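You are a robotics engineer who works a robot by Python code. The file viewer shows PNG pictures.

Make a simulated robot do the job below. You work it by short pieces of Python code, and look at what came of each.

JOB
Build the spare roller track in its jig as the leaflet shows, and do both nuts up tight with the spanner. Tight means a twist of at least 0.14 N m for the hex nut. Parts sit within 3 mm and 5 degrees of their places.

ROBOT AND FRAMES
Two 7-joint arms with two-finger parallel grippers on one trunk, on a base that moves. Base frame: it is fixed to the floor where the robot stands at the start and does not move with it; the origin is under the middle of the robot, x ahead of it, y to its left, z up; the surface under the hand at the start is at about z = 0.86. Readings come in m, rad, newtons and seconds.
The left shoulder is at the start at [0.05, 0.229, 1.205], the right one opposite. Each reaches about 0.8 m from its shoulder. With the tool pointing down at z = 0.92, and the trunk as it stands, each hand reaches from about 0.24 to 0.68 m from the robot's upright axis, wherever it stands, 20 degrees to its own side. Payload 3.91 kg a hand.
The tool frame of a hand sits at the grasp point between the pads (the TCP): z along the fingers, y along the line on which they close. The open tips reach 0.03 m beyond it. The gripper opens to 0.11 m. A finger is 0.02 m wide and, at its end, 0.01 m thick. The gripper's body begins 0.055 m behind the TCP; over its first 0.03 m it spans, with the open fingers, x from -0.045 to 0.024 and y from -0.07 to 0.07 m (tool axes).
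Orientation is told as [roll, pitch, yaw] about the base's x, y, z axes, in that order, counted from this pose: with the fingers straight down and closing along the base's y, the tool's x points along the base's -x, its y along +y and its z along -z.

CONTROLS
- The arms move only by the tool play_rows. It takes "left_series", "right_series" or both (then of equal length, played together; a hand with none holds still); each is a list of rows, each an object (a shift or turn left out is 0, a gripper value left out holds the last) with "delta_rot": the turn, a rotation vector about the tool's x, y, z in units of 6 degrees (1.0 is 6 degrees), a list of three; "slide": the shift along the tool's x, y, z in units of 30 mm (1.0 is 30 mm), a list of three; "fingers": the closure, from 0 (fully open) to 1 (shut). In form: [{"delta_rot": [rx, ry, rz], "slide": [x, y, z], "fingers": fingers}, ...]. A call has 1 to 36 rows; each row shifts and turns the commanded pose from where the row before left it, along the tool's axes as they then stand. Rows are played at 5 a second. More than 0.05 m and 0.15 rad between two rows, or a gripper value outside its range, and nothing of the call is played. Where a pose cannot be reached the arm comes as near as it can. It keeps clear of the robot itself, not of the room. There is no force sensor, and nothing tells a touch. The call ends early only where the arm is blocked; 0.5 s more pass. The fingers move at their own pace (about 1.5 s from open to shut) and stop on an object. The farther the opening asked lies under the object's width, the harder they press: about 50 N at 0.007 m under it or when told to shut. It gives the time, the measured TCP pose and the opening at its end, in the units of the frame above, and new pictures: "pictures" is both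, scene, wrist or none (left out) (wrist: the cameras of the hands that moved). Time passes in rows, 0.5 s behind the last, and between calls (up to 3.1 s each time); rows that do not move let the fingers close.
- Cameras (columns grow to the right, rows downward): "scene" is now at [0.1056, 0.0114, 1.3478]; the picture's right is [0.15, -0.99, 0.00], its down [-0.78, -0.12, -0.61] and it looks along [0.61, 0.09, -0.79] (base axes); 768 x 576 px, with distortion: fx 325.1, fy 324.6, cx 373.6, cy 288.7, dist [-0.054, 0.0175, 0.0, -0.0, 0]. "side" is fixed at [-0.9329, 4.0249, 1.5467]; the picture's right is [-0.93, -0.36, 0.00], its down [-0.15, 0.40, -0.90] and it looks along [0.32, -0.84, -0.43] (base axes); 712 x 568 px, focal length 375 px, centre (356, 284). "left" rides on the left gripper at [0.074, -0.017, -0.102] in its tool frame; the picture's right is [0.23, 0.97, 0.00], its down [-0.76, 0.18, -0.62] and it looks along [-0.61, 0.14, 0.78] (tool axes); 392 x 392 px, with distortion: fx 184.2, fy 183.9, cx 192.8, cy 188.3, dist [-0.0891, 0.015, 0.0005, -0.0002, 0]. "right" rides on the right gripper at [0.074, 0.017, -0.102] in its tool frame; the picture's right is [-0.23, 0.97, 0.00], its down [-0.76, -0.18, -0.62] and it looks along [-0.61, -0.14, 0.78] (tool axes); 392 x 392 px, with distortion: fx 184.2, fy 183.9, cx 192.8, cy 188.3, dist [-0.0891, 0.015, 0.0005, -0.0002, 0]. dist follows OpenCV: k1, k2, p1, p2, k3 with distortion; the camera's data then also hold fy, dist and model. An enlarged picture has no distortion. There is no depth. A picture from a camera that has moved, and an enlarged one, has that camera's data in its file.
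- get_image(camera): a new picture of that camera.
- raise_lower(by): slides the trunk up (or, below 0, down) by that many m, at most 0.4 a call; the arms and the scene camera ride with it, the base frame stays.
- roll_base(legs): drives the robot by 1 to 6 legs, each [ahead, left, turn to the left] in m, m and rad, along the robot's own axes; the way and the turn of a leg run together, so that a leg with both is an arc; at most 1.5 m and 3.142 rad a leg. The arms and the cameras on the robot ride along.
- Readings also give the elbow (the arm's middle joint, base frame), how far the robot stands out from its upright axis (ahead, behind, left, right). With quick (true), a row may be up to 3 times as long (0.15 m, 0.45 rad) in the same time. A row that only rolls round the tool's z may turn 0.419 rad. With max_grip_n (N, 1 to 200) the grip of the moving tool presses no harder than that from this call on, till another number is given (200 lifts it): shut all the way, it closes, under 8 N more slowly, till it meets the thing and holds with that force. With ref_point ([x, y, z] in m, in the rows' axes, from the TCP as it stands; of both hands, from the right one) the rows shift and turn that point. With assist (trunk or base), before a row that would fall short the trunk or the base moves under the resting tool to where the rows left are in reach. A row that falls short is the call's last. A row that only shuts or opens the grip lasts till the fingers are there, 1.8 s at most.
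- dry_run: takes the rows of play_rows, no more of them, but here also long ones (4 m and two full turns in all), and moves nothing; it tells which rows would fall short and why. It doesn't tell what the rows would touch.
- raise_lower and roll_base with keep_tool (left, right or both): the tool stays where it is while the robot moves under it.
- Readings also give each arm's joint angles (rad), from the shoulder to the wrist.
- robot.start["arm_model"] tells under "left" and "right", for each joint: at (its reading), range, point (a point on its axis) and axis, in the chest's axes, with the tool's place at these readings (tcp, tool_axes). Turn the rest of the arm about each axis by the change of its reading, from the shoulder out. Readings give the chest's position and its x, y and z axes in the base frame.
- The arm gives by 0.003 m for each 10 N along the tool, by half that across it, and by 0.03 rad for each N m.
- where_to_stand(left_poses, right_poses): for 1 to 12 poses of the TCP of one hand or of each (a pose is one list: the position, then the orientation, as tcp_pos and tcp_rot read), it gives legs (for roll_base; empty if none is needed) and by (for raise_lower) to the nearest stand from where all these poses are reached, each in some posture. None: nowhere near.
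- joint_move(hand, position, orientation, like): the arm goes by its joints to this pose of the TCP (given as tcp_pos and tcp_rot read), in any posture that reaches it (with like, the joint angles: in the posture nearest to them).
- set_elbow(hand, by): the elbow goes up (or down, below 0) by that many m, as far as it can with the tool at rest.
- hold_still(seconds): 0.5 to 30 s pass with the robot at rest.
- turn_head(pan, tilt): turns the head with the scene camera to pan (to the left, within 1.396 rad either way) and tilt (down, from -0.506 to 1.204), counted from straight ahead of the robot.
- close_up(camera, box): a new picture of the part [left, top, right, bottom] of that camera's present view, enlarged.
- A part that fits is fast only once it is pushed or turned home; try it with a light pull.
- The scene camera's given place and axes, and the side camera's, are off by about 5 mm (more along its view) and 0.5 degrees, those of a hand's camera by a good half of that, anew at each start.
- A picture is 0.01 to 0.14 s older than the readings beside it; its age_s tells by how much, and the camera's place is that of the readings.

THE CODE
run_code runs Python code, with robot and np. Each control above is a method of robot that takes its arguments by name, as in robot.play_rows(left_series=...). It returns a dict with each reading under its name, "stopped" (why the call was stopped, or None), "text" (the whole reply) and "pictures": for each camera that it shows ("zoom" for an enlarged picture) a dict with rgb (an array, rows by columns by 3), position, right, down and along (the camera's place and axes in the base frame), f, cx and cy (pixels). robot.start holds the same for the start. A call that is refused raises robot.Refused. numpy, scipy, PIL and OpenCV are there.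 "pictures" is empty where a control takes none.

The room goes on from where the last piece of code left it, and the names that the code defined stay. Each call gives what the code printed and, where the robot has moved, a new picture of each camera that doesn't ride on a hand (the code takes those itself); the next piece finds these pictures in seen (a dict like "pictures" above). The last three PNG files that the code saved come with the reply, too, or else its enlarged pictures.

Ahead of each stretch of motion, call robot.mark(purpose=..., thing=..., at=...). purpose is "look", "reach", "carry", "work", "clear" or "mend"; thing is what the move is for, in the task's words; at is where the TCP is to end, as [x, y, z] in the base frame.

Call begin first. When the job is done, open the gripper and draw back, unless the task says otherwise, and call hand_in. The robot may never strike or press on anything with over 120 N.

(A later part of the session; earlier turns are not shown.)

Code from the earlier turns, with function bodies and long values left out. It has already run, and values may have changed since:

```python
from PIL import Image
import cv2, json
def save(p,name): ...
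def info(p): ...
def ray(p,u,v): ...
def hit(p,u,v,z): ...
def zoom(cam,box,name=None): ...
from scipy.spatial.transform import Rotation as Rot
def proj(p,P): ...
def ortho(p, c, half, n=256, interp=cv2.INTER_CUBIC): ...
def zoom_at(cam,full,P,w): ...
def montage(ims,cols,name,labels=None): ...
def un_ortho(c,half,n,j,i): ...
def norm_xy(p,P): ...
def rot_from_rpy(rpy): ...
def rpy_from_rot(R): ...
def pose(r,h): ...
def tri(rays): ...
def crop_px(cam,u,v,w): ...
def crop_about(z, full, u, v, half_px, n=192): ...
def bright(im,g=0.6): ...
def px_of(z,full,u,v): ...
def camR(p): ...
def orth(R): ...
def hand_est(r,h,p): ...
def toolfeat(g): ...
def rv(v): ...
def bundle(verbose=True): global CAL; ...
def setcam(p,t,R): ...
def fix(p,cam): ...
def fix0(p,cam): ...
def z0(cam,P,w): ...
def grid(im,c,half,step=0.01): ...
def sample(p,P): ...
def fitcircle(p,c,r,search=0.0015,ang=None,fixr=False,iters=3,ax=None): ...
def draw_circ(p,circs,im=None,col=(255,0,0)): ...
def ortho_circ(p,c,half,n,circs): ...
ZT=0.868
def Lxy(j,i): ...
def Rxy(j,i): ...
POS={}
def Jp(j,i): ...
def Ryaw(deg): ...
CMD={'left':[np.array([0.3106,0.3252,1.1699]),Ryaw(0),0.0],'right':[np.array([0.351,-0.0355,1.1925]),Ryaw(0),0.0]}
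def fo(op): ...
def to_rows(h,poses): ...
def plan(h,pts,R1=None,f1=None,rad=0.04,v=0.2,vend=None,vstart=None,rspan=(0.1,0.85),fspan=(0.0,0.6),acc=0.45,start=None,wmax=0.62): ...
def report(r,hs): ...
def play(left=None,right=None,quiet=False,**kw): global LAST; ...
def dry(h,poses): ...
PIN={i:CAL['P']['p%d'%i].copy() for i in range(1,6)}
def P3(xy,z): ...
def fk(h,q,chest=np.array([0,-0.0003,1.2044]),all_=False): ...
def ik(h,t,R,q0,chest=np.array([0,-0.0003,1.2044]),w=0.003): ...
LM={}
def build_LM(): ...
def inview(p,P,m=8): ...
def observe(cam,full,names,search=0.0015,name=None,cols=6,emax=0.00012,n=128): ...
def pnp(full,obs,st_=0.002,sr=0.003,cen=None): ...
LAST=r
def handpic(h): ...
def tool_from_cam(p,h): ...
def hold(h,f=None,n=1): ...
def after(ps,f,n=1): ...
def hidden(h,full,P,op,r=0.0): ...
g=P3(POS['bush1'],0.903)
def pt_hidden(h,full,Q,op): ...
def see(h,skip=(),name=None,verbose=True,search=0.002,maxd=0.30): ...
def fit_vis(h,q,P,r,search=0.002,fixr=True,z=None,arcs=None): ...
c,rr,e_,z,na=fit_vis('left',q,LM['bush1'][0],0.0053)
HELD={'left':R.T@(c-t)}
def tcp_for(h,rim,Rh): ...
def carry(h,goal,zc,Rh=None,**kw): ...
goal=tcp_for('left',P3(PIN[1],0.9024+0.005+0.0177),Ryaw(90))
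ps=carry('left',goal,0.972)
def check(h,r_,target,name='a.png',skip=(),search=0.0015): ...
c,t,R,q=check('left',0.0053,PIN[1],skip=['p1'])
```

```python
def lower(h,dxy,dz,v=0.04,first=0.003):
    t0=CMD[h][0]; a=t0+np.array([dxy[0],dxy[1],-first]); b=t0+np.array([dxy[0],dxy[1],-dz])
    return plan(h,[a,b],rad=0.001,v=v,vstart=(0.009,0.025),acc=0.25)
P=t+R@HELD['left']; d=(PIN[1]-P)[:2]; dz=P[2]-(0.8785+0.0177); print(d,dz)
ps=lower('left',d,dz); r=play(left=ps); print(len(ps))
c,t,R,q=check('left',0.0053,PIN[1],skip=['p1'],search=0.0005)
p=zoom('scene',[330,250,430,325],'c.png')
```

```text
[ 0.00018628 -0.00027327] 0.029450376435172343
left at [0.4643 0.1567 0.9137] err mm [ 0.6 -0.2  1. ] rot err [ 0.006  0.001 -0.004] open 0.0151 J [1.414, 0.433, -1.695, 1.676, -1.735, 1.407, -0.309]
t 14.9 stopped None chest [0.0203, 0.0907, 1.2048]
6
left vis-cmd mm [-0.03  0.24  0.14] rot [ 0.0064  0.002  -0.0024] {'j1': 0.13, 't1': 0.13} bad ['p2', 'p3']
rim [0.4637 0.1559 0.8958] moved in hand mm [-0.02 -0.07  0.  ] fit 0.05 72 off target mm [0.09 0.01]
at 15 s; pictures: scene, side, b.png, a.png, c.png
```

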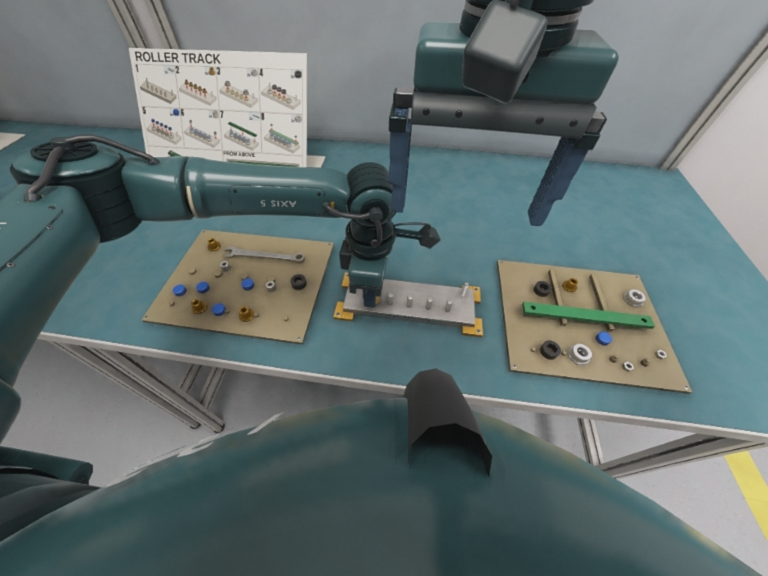

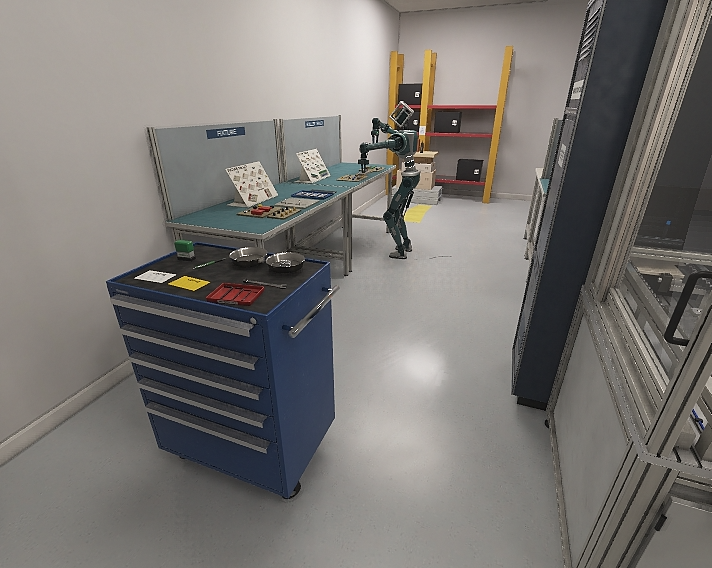

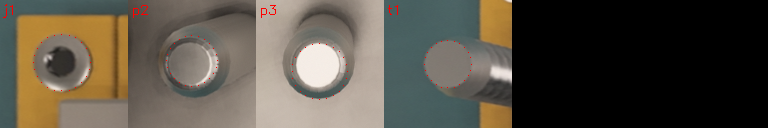

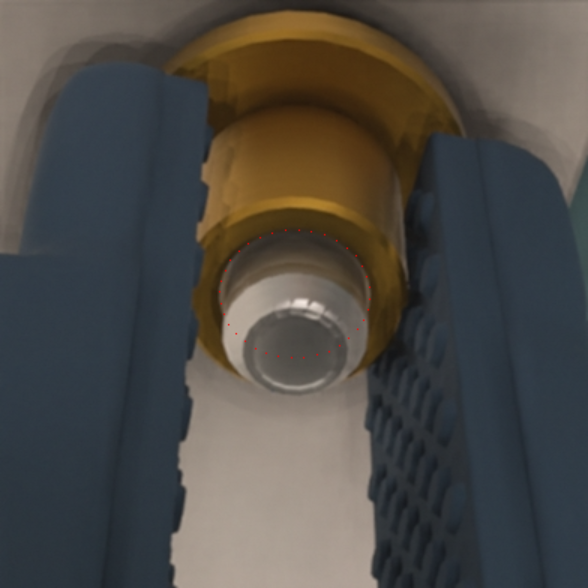

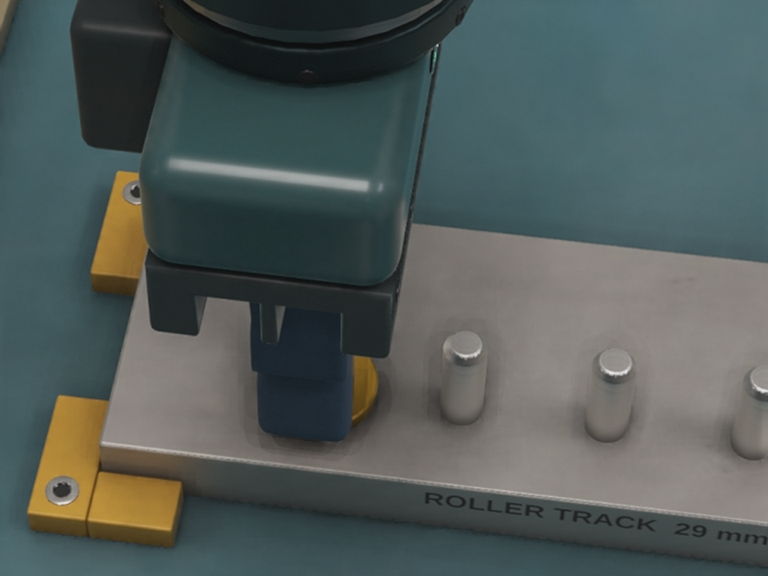

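```python
from scipy.ndimage import gaussian_filter
def hough(z,P,r,search,ang=None):
    P=np.array(P,float); s=0.00005; half=r+search+0.001; n=int(2*half/s)
    im=ortho(z,P,half,n,cv2.INTER_LINEAR).astype(np.float32); s=2*half/n
    sg=max(1.5,0.7*np.linalg.norm(P-z['position'])/z['f']/s)
    gi=gaussian_filter(im,(sg,sg,0),order=(1,0,0)); gj=gaussian_filter(im,(sg,sg,0),order=(0,1,0))
    ang=np.linspace(0,2*np.pi,72,endpoint=False) if ang is None else np.array(ang)
    m=int(search/s); acc=np.zeros((2*m+1,2*m+1)); di,dj=np.meshgrid(np.arange(-m,m+1),np.arange(-m,m+1),indexing='ij')
    for a in ang:
        ui,uj=-np.cos(a),-np.sin(a); i0,j0=(n-1)/2+ui*r/s,(n-1)/2+uj*r/s
        ii=np.clip(np.round(i0+di).astype(int),0,n-1); jj=np.clip(np.round(j0+dj).astype(int),0,n-1)
        acc+=np.sqrt(np.linalg.norm(gi[ii,jj]*ui+gj[ii,jj]*uj,axis=-1))
    acc=gaussian_filter(acc,1); k=np.unravel_index(acc.argmax(),acc.shape)
    return P+np.array([-(k[0]-m)*s,-(k[1]-m)*s,0]),acc.max()/len(ang)
def observe(cam,full,names,search=0.0015,name=None,cols=6,emax=0.00012,n=128):
    out={};ims=[];lab=[]
    for k in names:
        P,r=LM[k]
        if not inview(full,P): continue
        d=np.linalg.norm(P-full['position']); w=max(100 if cam=='scene' else 56,full['f']*(2*r+0.012)/d*1.8)
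        z=zoom_at(cam,full,P,w); z=setcam(z,full['position'],camR(full))
        if k[0]=='p' and cam!='scene': r=0.0032
        c,sc=hough(z,P,r,search)
        c,rr,e_=fitcircle(z,c,r,search=0.00025,iters=1)
        ok=e_<emax and abs(rr-r)<0.0003+0.02*r and sc>0.6
        if ok: out[k]=(norm_xy(z,c),c-P,rr)
        if name: ims.append(ortho_circ(z,P,r+0.004,n,[(c,rr)])); lab.append(k+' %.1f'%sc+('' if ok else ' X'))
    if name and ims: montage(ims,cols,name,lab)
    return out
def fit_vis(h,q,P,r,search=0.002,z=None,arcs=None,fixr=True):
    op=LAST[h+'_opening']
    if z is None:
        d=np.linalg.norm(P-q['position']); z=setcam(zoom_at(h,q,P,max(56,q['f']*(2*r+0.014)/d*1.4)),q['position'],camR(q))
    a=np.linspace(0,2*np.pi,72,endpoint=False) if arcs is None else arcs
    a=[x for x in a if not pt_hidden(h,q,P+(r+0.0004)*np.array([np.cos(x),np.sin(x),0]),op)]
    c,sc=hough(z,P,r,search,a)
    c,rr,e_=fitcircle(z,c,r,search=0.00025,ang=a,fixr=fixr,iters=1)
    return c,rr,e_,z,len(a)
def release(h,thing,op):
    robot.mark(purpose='clear',thing=thing,at=CMD[h][0].round(4).tolist())
    return play(**{h:hold(h,fo(op))},quiet=True)
def reach_plan(h,g,op,zc,Rh=None,fspan=(0.2,0.6),**kw):
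    t0=CMD[h][0]
    return plan(h,[P3(t0,max(zc,t0[2]+0.002)),P3(g,zc),g],R1=Rh,f1=fo(op),rad=0.035,vstart=(0.012,0.1),vend=(0.02,0.07),fspan=fspan,**kw)
def pick(h,n,thing,ztip,op,yaw,zc=0.965,force=20,other=None,**kw):
    g=P3(POS[n],ZT+ztip+0.03)
    robot.mark(purpose='reach',thing=thing,at=g.round(4).tolist())
    ps=reach_plan(h,g,op,zc,Ryaw(yaw),**kw)
    S={h:ps+[ps[-1]]}
    if other: 
        S.update(other); m=max(len(v) for v in S.values()); S[h]+=[ps[-1]]*(m-len(S[h]))
    S[h]=after(S[h],1.0)
    play(**S,max_grip_n=force)
    return measure_held(h,n)
def measure_held(h,n):
    P,r_=LM.pop(n)
    q,t,R=see(h)
    Pg=P-R[:,1]*((P-t)@R[:,1])
    c,rr,e_,z,na=fit_vis(h,q,Pg,r_,search=0.002); HELD[h]=R.T@(c-t)
    print(n,'in tool mm',(HELD[h]*1000).round(2),'moved on tray',((c-P)*1000).round(2),'fit',round(e_*1000,2),na)
    Image.fromarray(cv2.resize(draw_circ(z,[(c,rr)]),(392,392))).save('c.png')
def bring(h,thing,target,zrim,yaw,r_,zc=0.972,skip=(),final=None,other=None):
    goal=tcp_for(h,P3(target,zrim),Ryaw(yaw))
    robot.mark(purpose='carry',thing=thing,at=(goal-[0,0,zrim-(final or zrim)]).round(4).tolist())
    S={h:carry(h,goal,zc,Ryaw(yaw))}
    if other: S.update(other)
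    play(**S)
    return check(h,r_,target,skip=skip,search=0.0008)
release('left','brass bush 1',0.028)
pick('left','bush2','brass bush 2',0.005,0.030,90)
assert 0.013<LAST['left_opening']<0.017
c,t,R,q=bring('left','brass bush 2 onto pin 2',PIN[2],0.9024+0.005+0.0177,90,0.0053,skip=['p2'],final=0.8962)
```

```text
left at [0.4058 0.372  0.9034] err mm [-1.   0.5  0.4] rot err [-0.001  0.002 -0.004] open 0.0146 J [1.391, 1.131, -1.742, 2.019, -1.787, 1.307, -0.649]
t 19.1 stopped None chest [0.0205, 0.0904, 1.2048]
left vis-cmd mm [-0.3   0.87 -0.61] rot [-0.003   0.0026 -0.0032] {'blk1': 0.04, 'cap1': 0.01, 'spc1': 0.05} bad []
bush2 in tool mm [ 0.88 -0.11 16.69] moved on tray [-0.24 -0.06  0.  ] fit 0.05 72
left at [0.4659 0.1238 0.9421] err mm [2.4 0.6 0.3] rot err [-0.001  0.002 -0.002] open 0.0146 J [1.477, 0.346, -1.676, 1.639, -1.667, 1.44, -0.269]
t 21.9 stopped None chest [0.0201, 0.0905, 1.2026]
left vis-cmd mm [ 1.51 -0.1  -0.67] rot [-0.0007  0.0022 -0.0014] {'j1': 0.06, 'p4': 0.1} bad ['p3']
rim [0.465  0.1223 0.9244] moved in hand mm [-0.03  0.09  0.  ] fit 0.02 72 off target mm [ 1.44 -0.02]
at 22 s; pictures: scene, side, c.png, b.png, a.png
```

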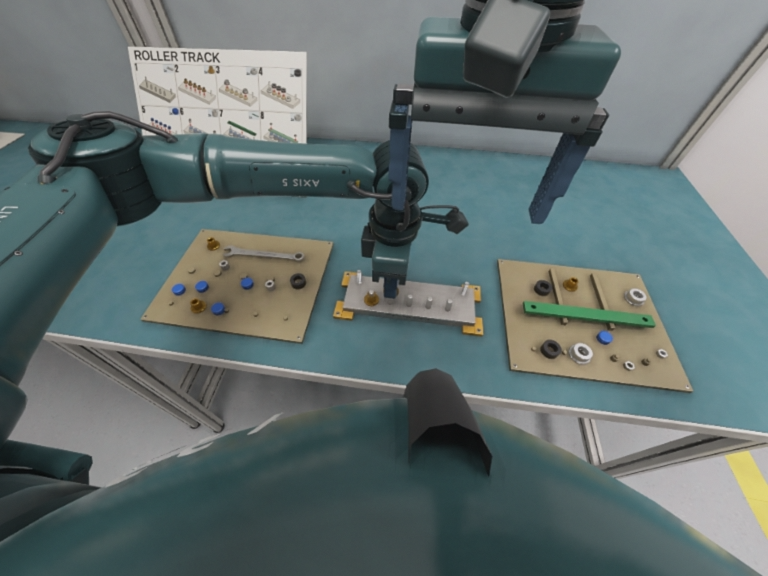

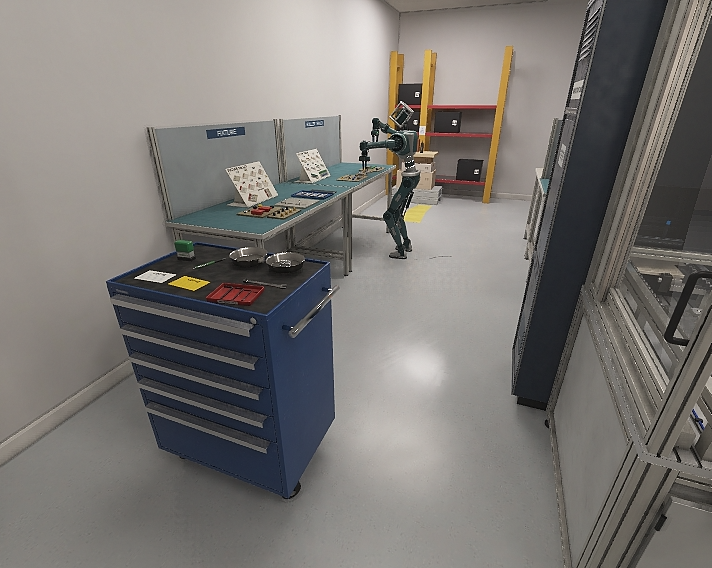

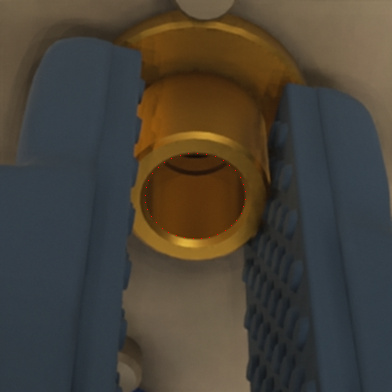

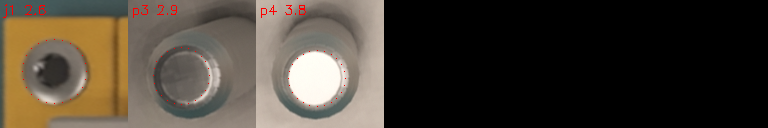

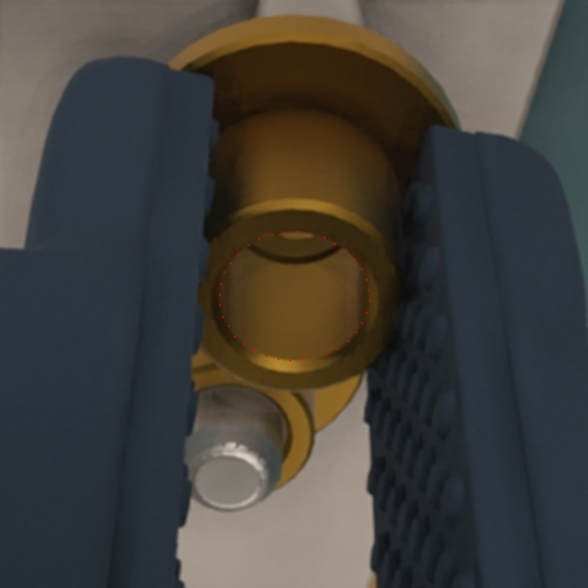

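```python
print(LAST['text'])
for h in ('left','right'): print(fk(h,LAST[h+'_joint angles'],np.array(LAST['chest position']))[0].round(4))
```

```text
t: 21.9
left_tcp_pos: [0.4659, 0.1238, 0.9421]
left_tcp_rot: [0.002, 0.001, 1.569]
left_opening: 0.0146
left_joint angles: [1.477, 0.346, -1.676, 1.639, -1.667, 1.44, -0.269]
left_elbow: [0.3693, 0.4047, 1.1738]
right_tcp_pos: [0.3703, 0.0544, 1.1925]
right_tcp_rot: [-0.001, -0.002, -0.001]
right_opening: 0.11
right_joint angles: [1.876, 0.368, -1.311, 1.845, -1.183, 1.834, -1.574]
right_elbow: [0.3498, -0.234, 1.2981]
left joints allow a turn about the tool's z of: [2.618, -3.316]
trunk travel left (down, up): [-0.425, 0.078]
robot x, y, heading: [0.0232, 0.0881, -0.005]
stands out: [0.5, 0.295, 0.374, 0.383]
chest position: [0.0201, 0.0905, 1.2026]
chest axes: [[1.0, 0.0, -0.0001], [0.0, 1.0, 0.0001], [0.0001, -0.0001, 1.0]]
head pan, tilt: [0.148, 0.909]
[0.4641 0.1242 0.9415]
[0.3707 0.0556 1.192 ]
at 22 s; pictures: none, as the robot has not moved
```

```python
g=P3(POS['bush5'],0.9035)
robot.mark(purpose='reach',thing='brass bush 5',at=g.round(4).tolist())
ps=plan('right',[[0.42,-0.15,1.16],P3(g,0.99),g],R1=Ryaw(-90),f1=fo(0.03),rad=0.07,vend=(0.02,0.07),rspan=(0.1,0.8),fspan=(0.1,0.7))
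print(len(ps))
play(right=after(ps+[ps[-1]],1.0),max_grip_n=20)
measure_held('right','bush5')
report(LAST,['left'])
c,t,R,q=check('left',0.0053,PIN[2],skip=['p2'],search=0.0008)
```

```text
20
right at [ 0.5567 -0.2131  0.9038] err mm [-0.7 -0.2  0.3] rot err [ 0.     0.004 -0.004] open 0.0142 J [1.431, 0.791, -1.735, 1.319, -1.6, 1.295, -1.026]
t 27.5 stopped None chest [0.0226, 0.091, 1.2111]
right vis-cmd mm [ 0.36 -2.   -0.49] rot [-0.0007  0.0017 -0.0007] {'blk3': 0.11, 'flg1': 0.04, 'cap5': 0.09} bad []
bush5 in tool mm [ 2.18  0.02 17.31] moved on tray [ 0.35  0.17 -0.  ] fit 0.06 69
left at [0.4657 0.1242 0.9424] err mm [2.2 1.  0.6] rot err [-0.002  0.003 -0.004] open 0.0146 J [1.463, 0.344, -1.684, 1.632, -1.679, 1.428, -0.271]
t 27.5 stopped None chest [0.0226, 0.091, 1.2111]
left vis-cmd mm [ 1.3   0.62 -0.41] rot [-0.0013  0.0024 -0.0021] {'j1': 0.09, 'p3': 0.22, 'p4': 0.17} bad []
rim [0.4648 0.123  0.9247] moved in hand mm [-0.03  0.08  0.  ] fit 0.03 72 off target mm [1.23 0.68]
at 28 s; pictures: scene, side, c.png, b.png, a.png
```

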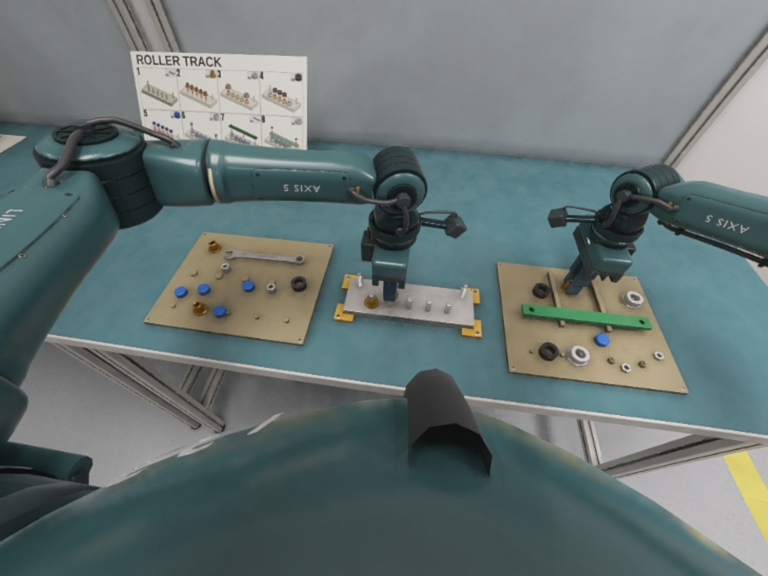

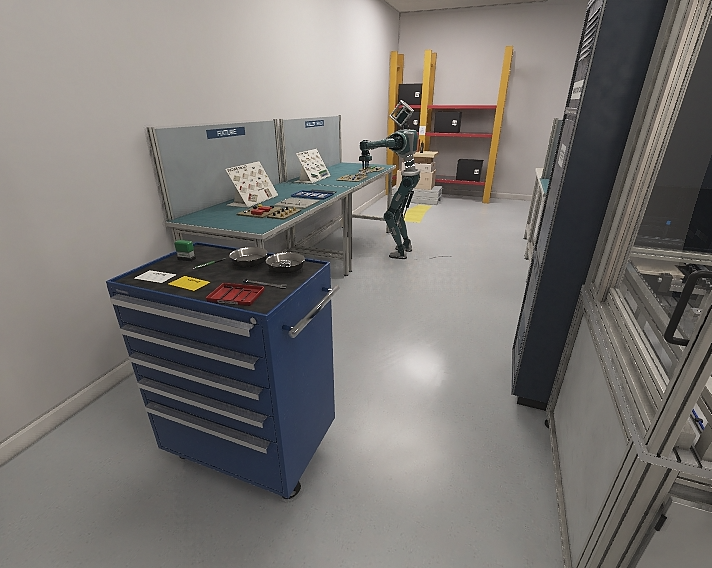

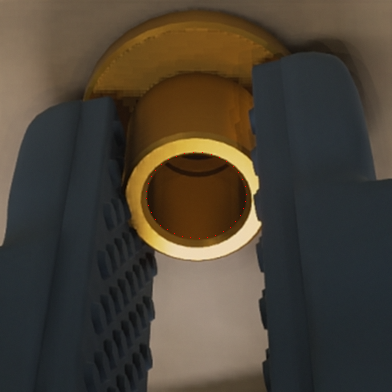

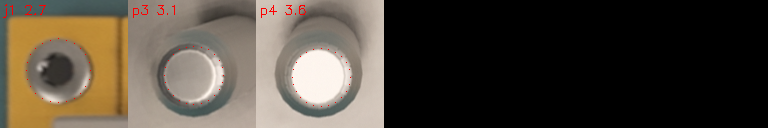

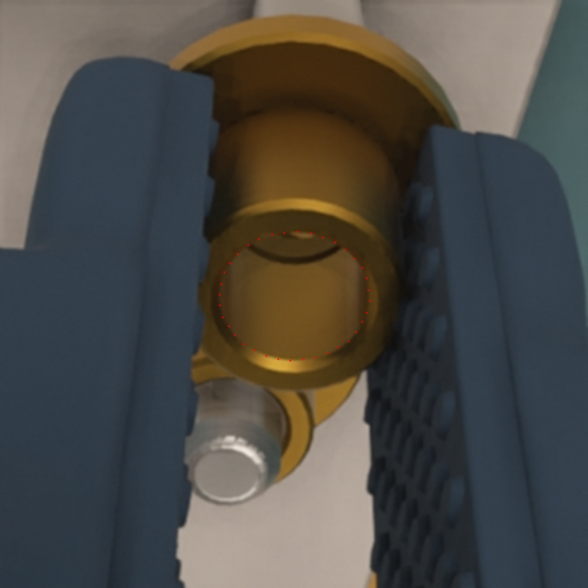

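```python
CMD['right'][0]=CMD['right'][0]+[0.0002,-0.0012,-0.0002]
def insert(h,c,target,zfinal,gain=0.7,thing=None,**kw):
    d=(target-c)[:2]*gain; dz=c[2]-zfinal
    ps=lower(h,d,dz,**kw)
    if thing: robot.mark(purpose='carry',thing=thing,at=ps[-1][0].round(4).tolist())
    return play(**{h:ps})
insert('left',c,PIN[2],0.8962,thing='brass bush 2 onto pin 2')
c,t,R,q=check('left',0.0053,PIN[2],skip=['p2'],search=0.0008)
```

```text
left at [0.4627 0.1225 0.9136] err mm [ 0.1 -0.2  0.3] rot err [ 0.002 -0.    -0.003] open 0.0146 J [1.417, 0.333, -1.716, 1.613, -1.726, 1.384, -0.271]
t 28.8 stopped None chest [0.0228, 0.0912, 1.2111]
left vis-cmd mm [0.71 0.59 0.46] rot [-0.0033  0.0001 -0.0016] {'p3': 0.12, 'p4': 0.13} bad []
rim [0.4635 0.1224 0.8971] moved in hand mm [0.   0.05 0.  ] fit 0.03 72 off target mm [-0.15  0.11]
at 29 s; pictures: scene, side, b.png, a.png
```

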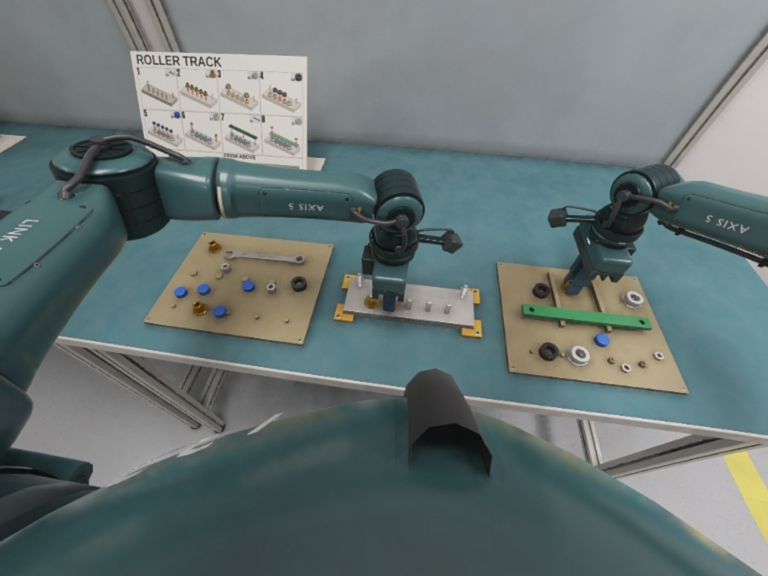

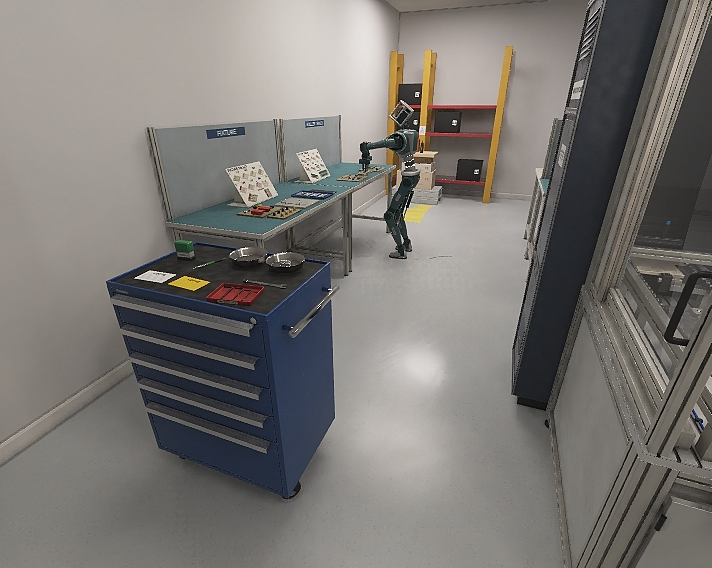

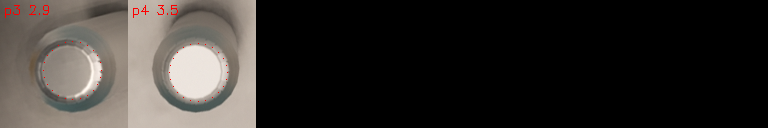

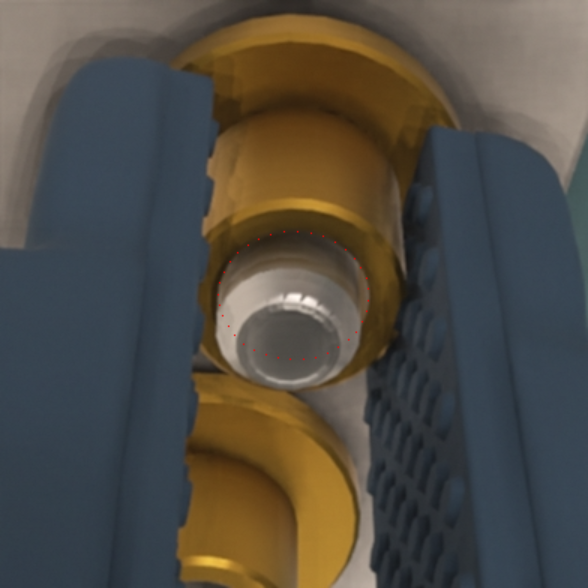

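```python
import inspect
def observe(cam,full,names,search=0.0015,name=None,cols=6,emax=0.00012,n=128):
    out={};ims=[];lab=[]
    for k in names:
        P,r=LM[k]
        if not inview(full,P): continue
        d=np.linalg.norm(P-full['position']); w=max(100 if cam=='scene' else 56,full['f']*(2*r+0.012)/d*1.8)
        z=zoom_at(cam,full,P,w); z=setcam(z,full['position'],camR(full))
        if k[0]=='p' and cam!='scene': r=0.0029
        c,sc=hough(z,P,r,search)
        c,rr,e_=fitcircle(z,c,r,search=0.00025,iters=1)
        ok=e_<emax and abs(rr-r)<0.0003+0.02*r and sc>0.6
        if ok: out[k]=(norm_xy(z,c),c-P,rr)
        if name: ims.append(ortho_circ(z,P,r+0.004,n,[(c,rr)])); lab.append(k+' %.1f'%sc+('' if ok else ' X'))
    if name and ims: montage(ims,cols,name,lab)
    return out
release('left','brass bush 2',0.028)
pick('left','bush3','brass bush 3',0.0052,0.030,90)
assert 0.013<LAST['left_opening']<0.017
c,t,R,q=bring('left','brass bush 3 onto pin 3',PIN[3],0.9024+0.005+0.0177,90,0.0053,skip=['p3'],final=0.8962)
```

```text
left at [0.4104 0.4645 0.9014] err mm [ 1.1  0.3 -1.8] rot err [-0.001 -0.007 -0.004] open 0.0151 J [1.34, 1.312, -1.696, 1.901, -1.747, 1.257, -0.955]
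t 33.8 stopped None chest [0.0226, 0.091, 1.2111]
left vis-cmd mm [ 0.9  -0.09 -1.83] rot [-0.0031 -0.0045 -0.0024] {'cap1': 0.08, 'cap2': 0.04, 'cap3': 0.09, 'spc2': 0.08} bad []
bush3 in tool mm [ 0.02 -0.19 15.67] moved on tray [ 1.16 -0.16  0.  ] fit 0.05 72
left at [0.4646 0.0891 0.9388] err mm [ 1.1  0.3 -2. ] rot err [ 0.001 -0.    -0.002] open 0.0151 J [1.429, 0.244, -1.618, 1.564, -1.709, 1.491, -0.244]
t 37.3 stopped None chest [0.0203, 0.0904, 1.2019]
left vis-cmd mm [ 0.62 -0.1  -0.69] rot [ 0.0015 -0.001  -0.0026] {'p4': 0.12, 'p5': 0.09} bad []
rim [0.4643 0.0889 0.9244] moved in hand mm [-0.06  0.13  0.  ] fit 0.02 72 off target mm [0.58 0.05]
at 37 s; pictures: scene, side, c.png, b.png, a.png
```

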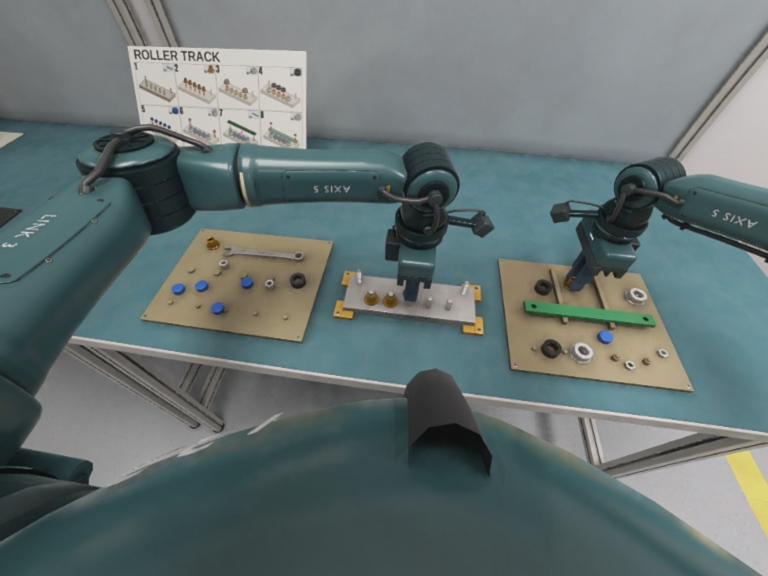

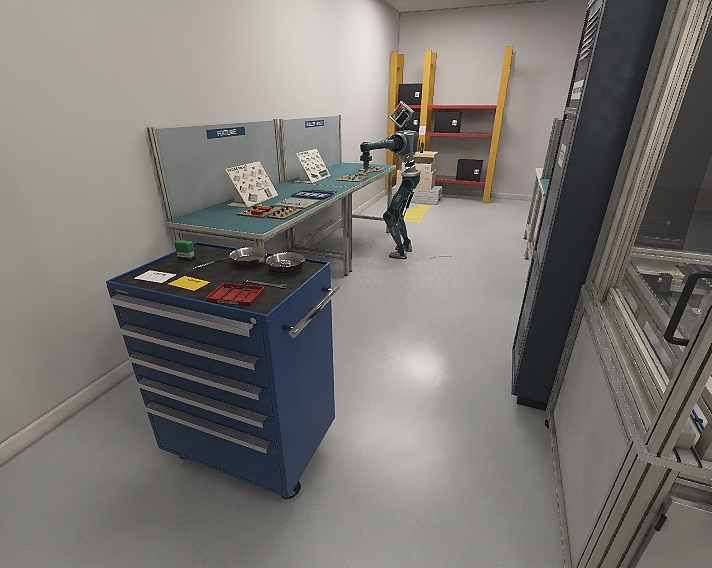

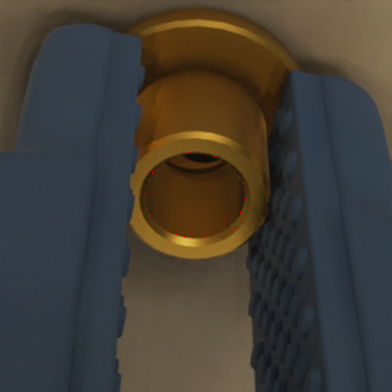

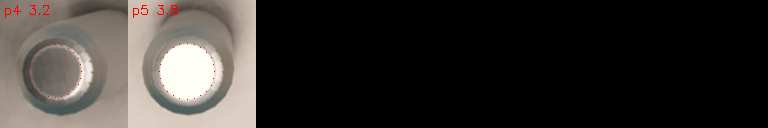

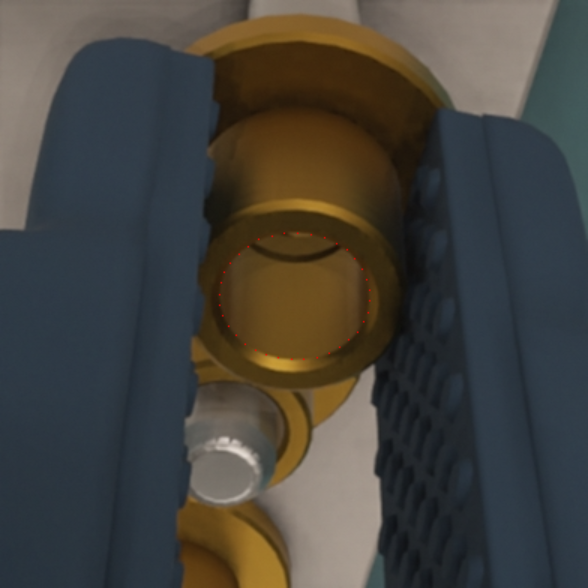

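```python
def seated(h,r_,target,zfinal,skip=(),tol=0.0016):
    P0=HELD[h].copy()
    c,t,R,q=check(h,r_,target,skip=skip,search=0.0012)
    moved=np.linalg.norm(c-(t+R@P0))
    ok=moved<0.0006 and abs(c[2]-zfinal)<tol and np.linalg.norm((c-target)[:2])<0.0012
    print('seated',ok); return ok
insert('left',c,PIN[3],0.8962)
assert seated('left',0.0053,PIN[3],0.8962,skip=['p3'])
release('left','brass bush 3',0.028)
pick('left','bush4','brass bush 4',0.0055,0.030,90)
assert 0.013<LAST['left_opening']<0.017
c,t,R,q=bring('left','brass bush 4 onto pin 4',PIN[4],0.9024+0.005+0.0177,90,0.0053,skip=['p4'],final=0.8962)
```

```text
left at [0.4631 0.0899 0.912 ] err mm [ 0.   1.1 -0.6] rot err [ 0.001 -0.001 -0.001] open 0.0151 J [1.386, 0.236, -1.651, 1.545, -1.754, 1.445, -0.246]
t 38.6 stopped None chest [0.0204, 0.0905, 1.202]
left vis-cmd mm [ 0.18 -0.52 -0.99] rot [ 0.0001 -0.0036 -0.0027] {'p4': 0.06, 'p5': 0.04} bad []
rim [0.4635 0.0884 0.8959] moved in hand mm [-0.04  0.16  0.  ] fit 0.02 72 off target mm [-0.2  -0.39]
seated True
left at [0.5616 0.5083 0.9035] err mm [-0.2  1.1  0. ] rot err [-0.     0.001  0.   ] open 0.015 J [1.323, 0.908, -1.545, 1.119, -1.634, 1.353, -1.356]
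t 44.1 stopped None chest [0.0211, 0.0893, 1.2104]
left vis-cmd mm [-0.55  0.81 -0.64] rot [-0.0009  0.0008 -0.0006] {'cap3': 0.1, 'cap4': 0.11, 'spc2': 0.18} bad []
bush4 in tool mm [ 0.85 -0.12 17.16] moved on tray [-0.45 -0.06  0.  ] fit 0.04 72
left at [0.4635 0.0567 0.9419] err mm [-0.1  0.6 -0.4] rot err [-0.     0.001  0.   ] open 0.015 J [1.389, 0.143, -1.583, 1.475, -1.745, 1.517, -0.232]
t 48.0 stopped None chest [0.021, 0.0913, 1.2086]
left vis-cmd mm [ 0.09 -0.28 -0.62] rot [-0.0011  0.0001 -0.    ] {'j3': 0.25, 'p5': 0.28, 't2': 0.16} bad []
rim [0.4638 0.055  0.9245] moved in hand mm [-0.01  0.05  0.  ] fit 0.01 72 off target mm [ 0.07 -0.25]
at 48 s; pictures: scene, side, c.png, b.png, a.png
```

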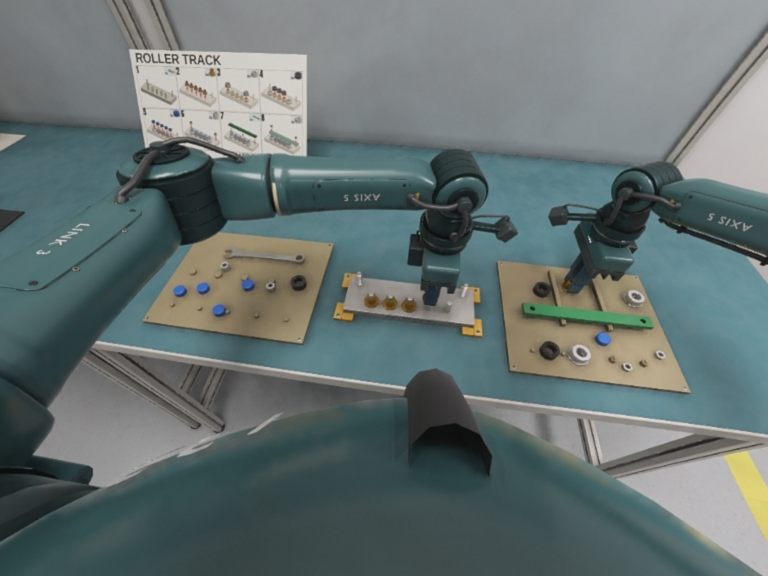

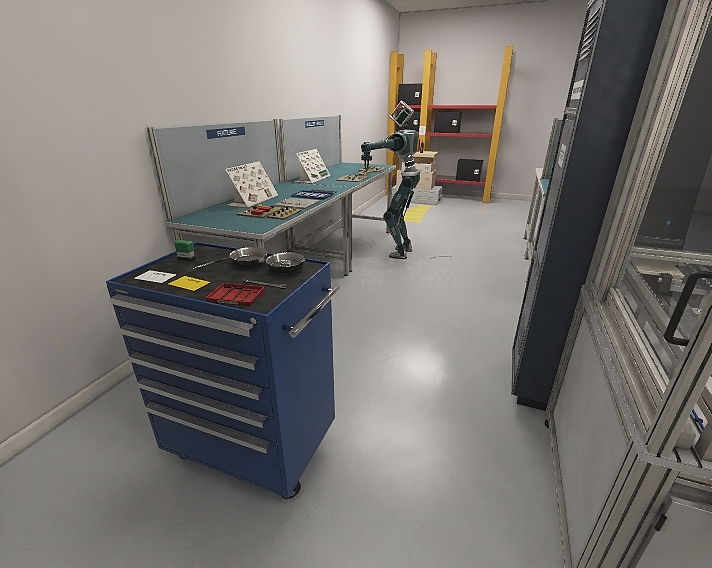

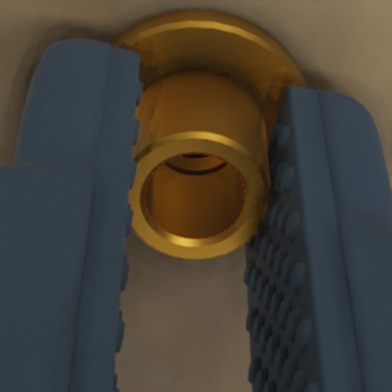

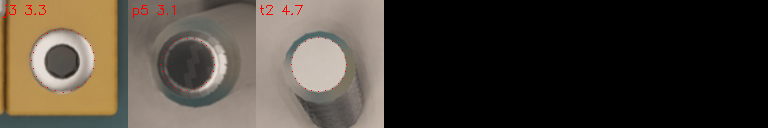

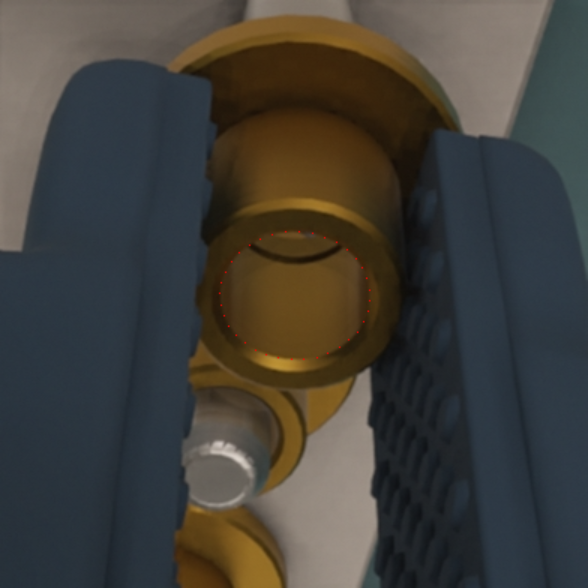

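```python
insert('left',c,PIN[4],0.8965)
assert seated('left',0.0053,PIN[4],0.8962,skip=['p4'])
def clear(h,thing,op,goal,zc=0.965,op2=None,Rh=None):
    robot.mark(purpose='clear',thing=thing,at=np.round(goal,4).tolist())
    first=hold(h,fo(op)); t0,R0_,_=CMD[h]
    ps=plan(h,[P3(t0,zc),goal],R1=Rh,f1=fo(op2 or op),rad=0.035,vstart=(0.012,0.1),fspan=(0.3,0.8),rspan=(0.25,0.95),start=(t0,R0_,fo(op)))
    return play(**{h:first+ps})
clear('left','brass bush 4',0.028,np.array([0.485,0.42,0.965]),op2=0.044)
c,t,R,q=bring('right','brass bush 5 onto pin 5',PIN[5],0.9024+0.005+0.0177,-90,0.0053,skip=['p5'],final=0.8962)
```

```text
left at [0.4635 0.0565 0.9143] err mm [-0.   0.2  0. ] rot err [-0.     0.002  0.   ] open 0.015 J [1.346, 0.134, -1.614, 1.447, -1.784, 1.471, -0.243]
t 49.3 stopped None chest [0.021, 0.0912, 1.2086]
left vis-cmd mm [-0.18 -0.64 -1.04] rot [-0.0011  0.0011  0.0001] {'j3': 0.17, 'p5': 0.23, 't2': 0.08} bad []
rim [0.4635 0.0548 0.8961] moved in hand mm [0.   0.01 0.  ] fit 0.03 72 off target mm [-0.25 -0.48]
seated True
left at [0.4827 0.4211 0.9646] err mm [-2.3  1.1 -0.4] rot err [-0.    -0.001 -0.003] open 0.0439 J [1.417, 1.084, -1.538, 1.721, -1.658, 1.48, -0.934]
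t 53.0 stopped None chest [0.0206, 0.0911, 1.2074]
right at [0.4635 0.0198 0.942 ] err mm [-0.1  0.3 -0.4] rot err [ 0.     0.004 -0.004] open 0.0142 J [1.475, 0.447, -1.712, 1.698, -1.677, 1.401, -0.302]
t 55.7 stopped None chest [0.021, 0.0902, 1.2139]
right vis-cmd mm [ 0.61  0.34 -0.74] rot [ 0.0005  0.0038 -0.0047] {'j2': 0.29, 'p3': 0.08, 'p4': 0.21, 't2': 0.15} bad []
rim [0.4647 0.0212 0.9244] moved in hand mm [ 0.46 -0.8   0.  ] fit 0.06 69 off target mm [ 1.02 -0.46]
at 56 s; pictures: scene, side, b.png, a.png
```

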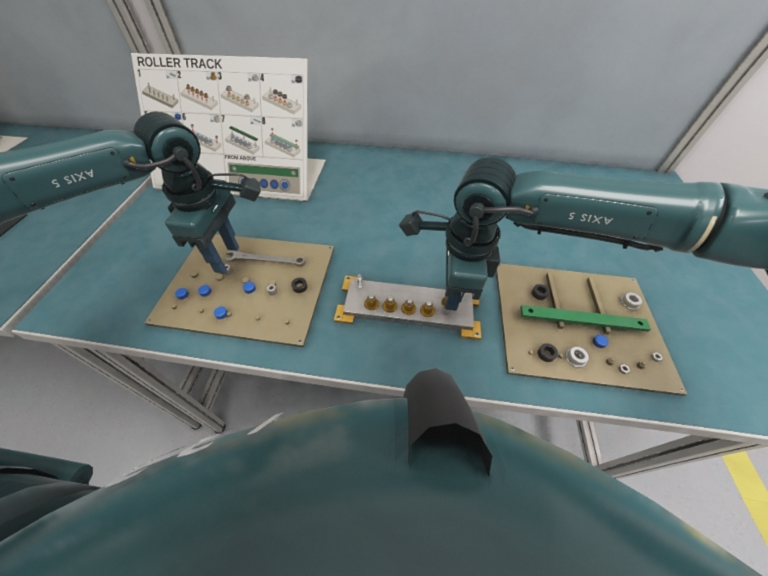

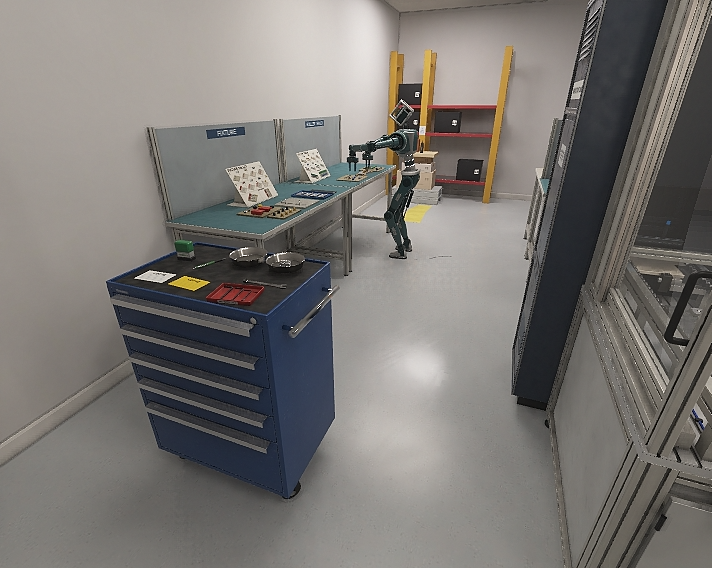

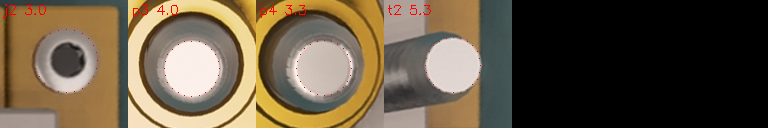

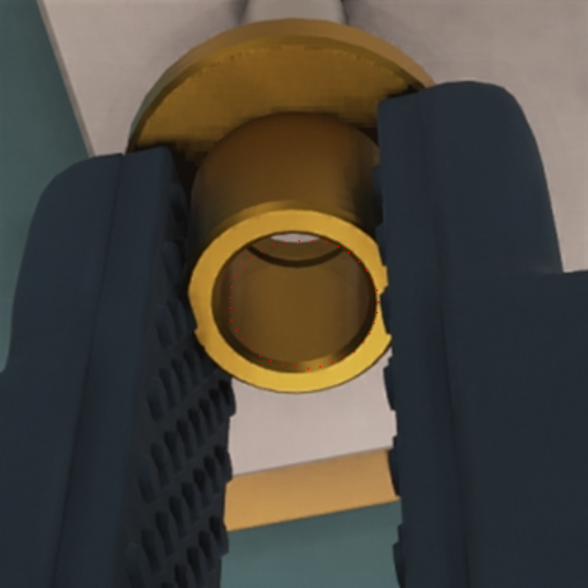

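```python
c=t+R@HELD['right']
insert('right',c,PIN[5],0.8963)
print(seated('right',0.0053,PIN[5],0.8962,skip=['p5']))
```

```text
right at [0.4628 0.0206 0.916 ] err mm [-0.4  1.4  1.7] rot err [ 0.     0.004 -0.004] open 0.0142 J [1.429, 0.436, -1.738, 1.672, -1.721, 1.361, -0.305]
t 57.0 stopped None chest [0.021, 0.0902, 1.2139]
right vis-cmd mm [0.77 0.5  0.58] rot [-0.0018  0.0042 -0.005 ] {'j2': 0.2, 'p3': 0.08, 'p4': 0.23, 't2': 0.19} bad []
rim [0.4645 0.0214 0.8976] moved in hand mm [ 0.52 -0.52  0.  ] fit 0.07 69 off target mm [ 0.84 -0.29]
seated False
False
at 57 s; pictures: scene, side, b.png, a.png
```

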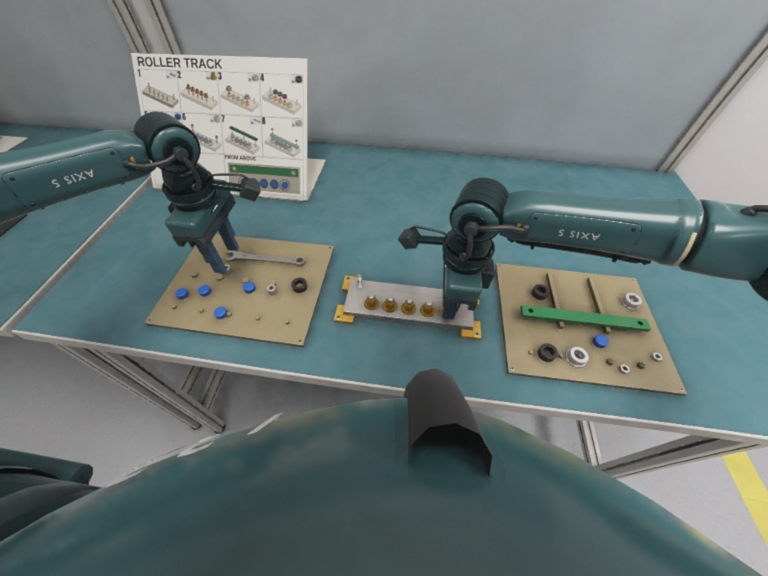

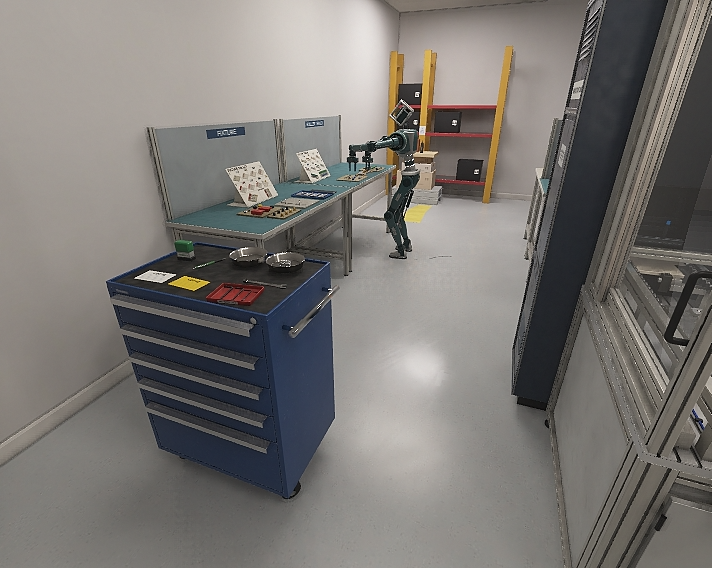

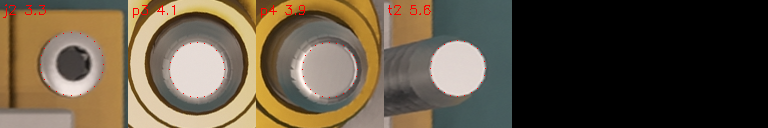

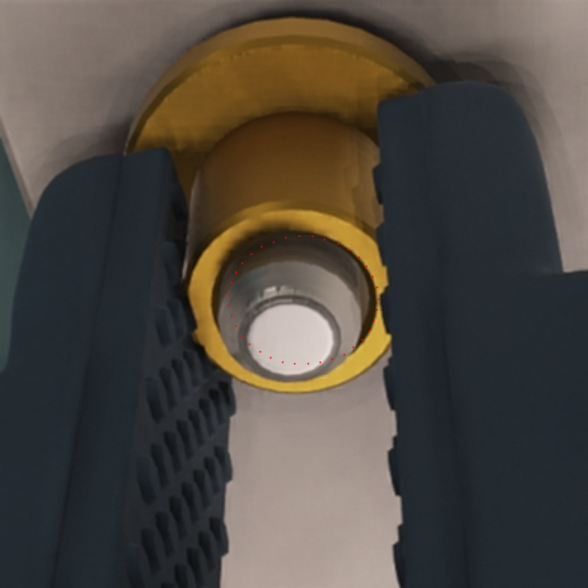

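```python
release('right','brass bush 5',0.028)
pick('right','flg1','flanged roller 1',0.005,0.043,-90)
assert 0.025<LAST['right_opening']<0.030
c,t,R,q=bring('right','flanged roller 1 onto bush 1',PIN[1],0.9175,-90,0.014,zc=0.975,skip=['p1'],final=0.8945)
```

```text
right at [ 0.4094 -0.1962  0.9015] err mm [-1.1  0.9 -1.5] rot err [ 0.002 -0.004 -0.001] open 0.0279 J [1.445, 1.129, -1.808, 2.007, -1.775, 1.274, -0.653]
t 61.4 stopped None chest [0.021, 0.0903, 1.206]
right vis-cmd mm [-0.6   0.48 -1.27] rot [ 0.004  -0.002  -0.0026] {'blk2': 0.08, 'blk3': 0.07} bad []
flg1 in tool mm [-0.26 -0.09 20.73] moved on tray [-0.64  0.31 -0.  ] fit 0.04 59
right at [0.4649 0.1568 0.9383] err mm [1.2 0.6 0.1] rot err [ 0.004 -0.003 -0.004] open 0.0278 J [1.477, 0.03, -1.703, 1.367, -1.639, 1.414, -0.22]
t 64.6 stopped None chest [0.0203, 0.0905, 1.207]
right vis-cmd mm [ 1.73  0.56 -0.44] rot [ 0.0047 -0.0023 -0.0031] {'j1': 0.18, 'j4': 0.19, 'p2': 0.18, 't1': 0.23} bad []
rim [0.4654 0.1566 0.9171] moved in hand mm [ 0.02 -0.01  0.  ] fit 0.03 57 off target mm [1.8  0.65]
at 65 s; pictures: scene, side, c.png, b.png, a.png
```

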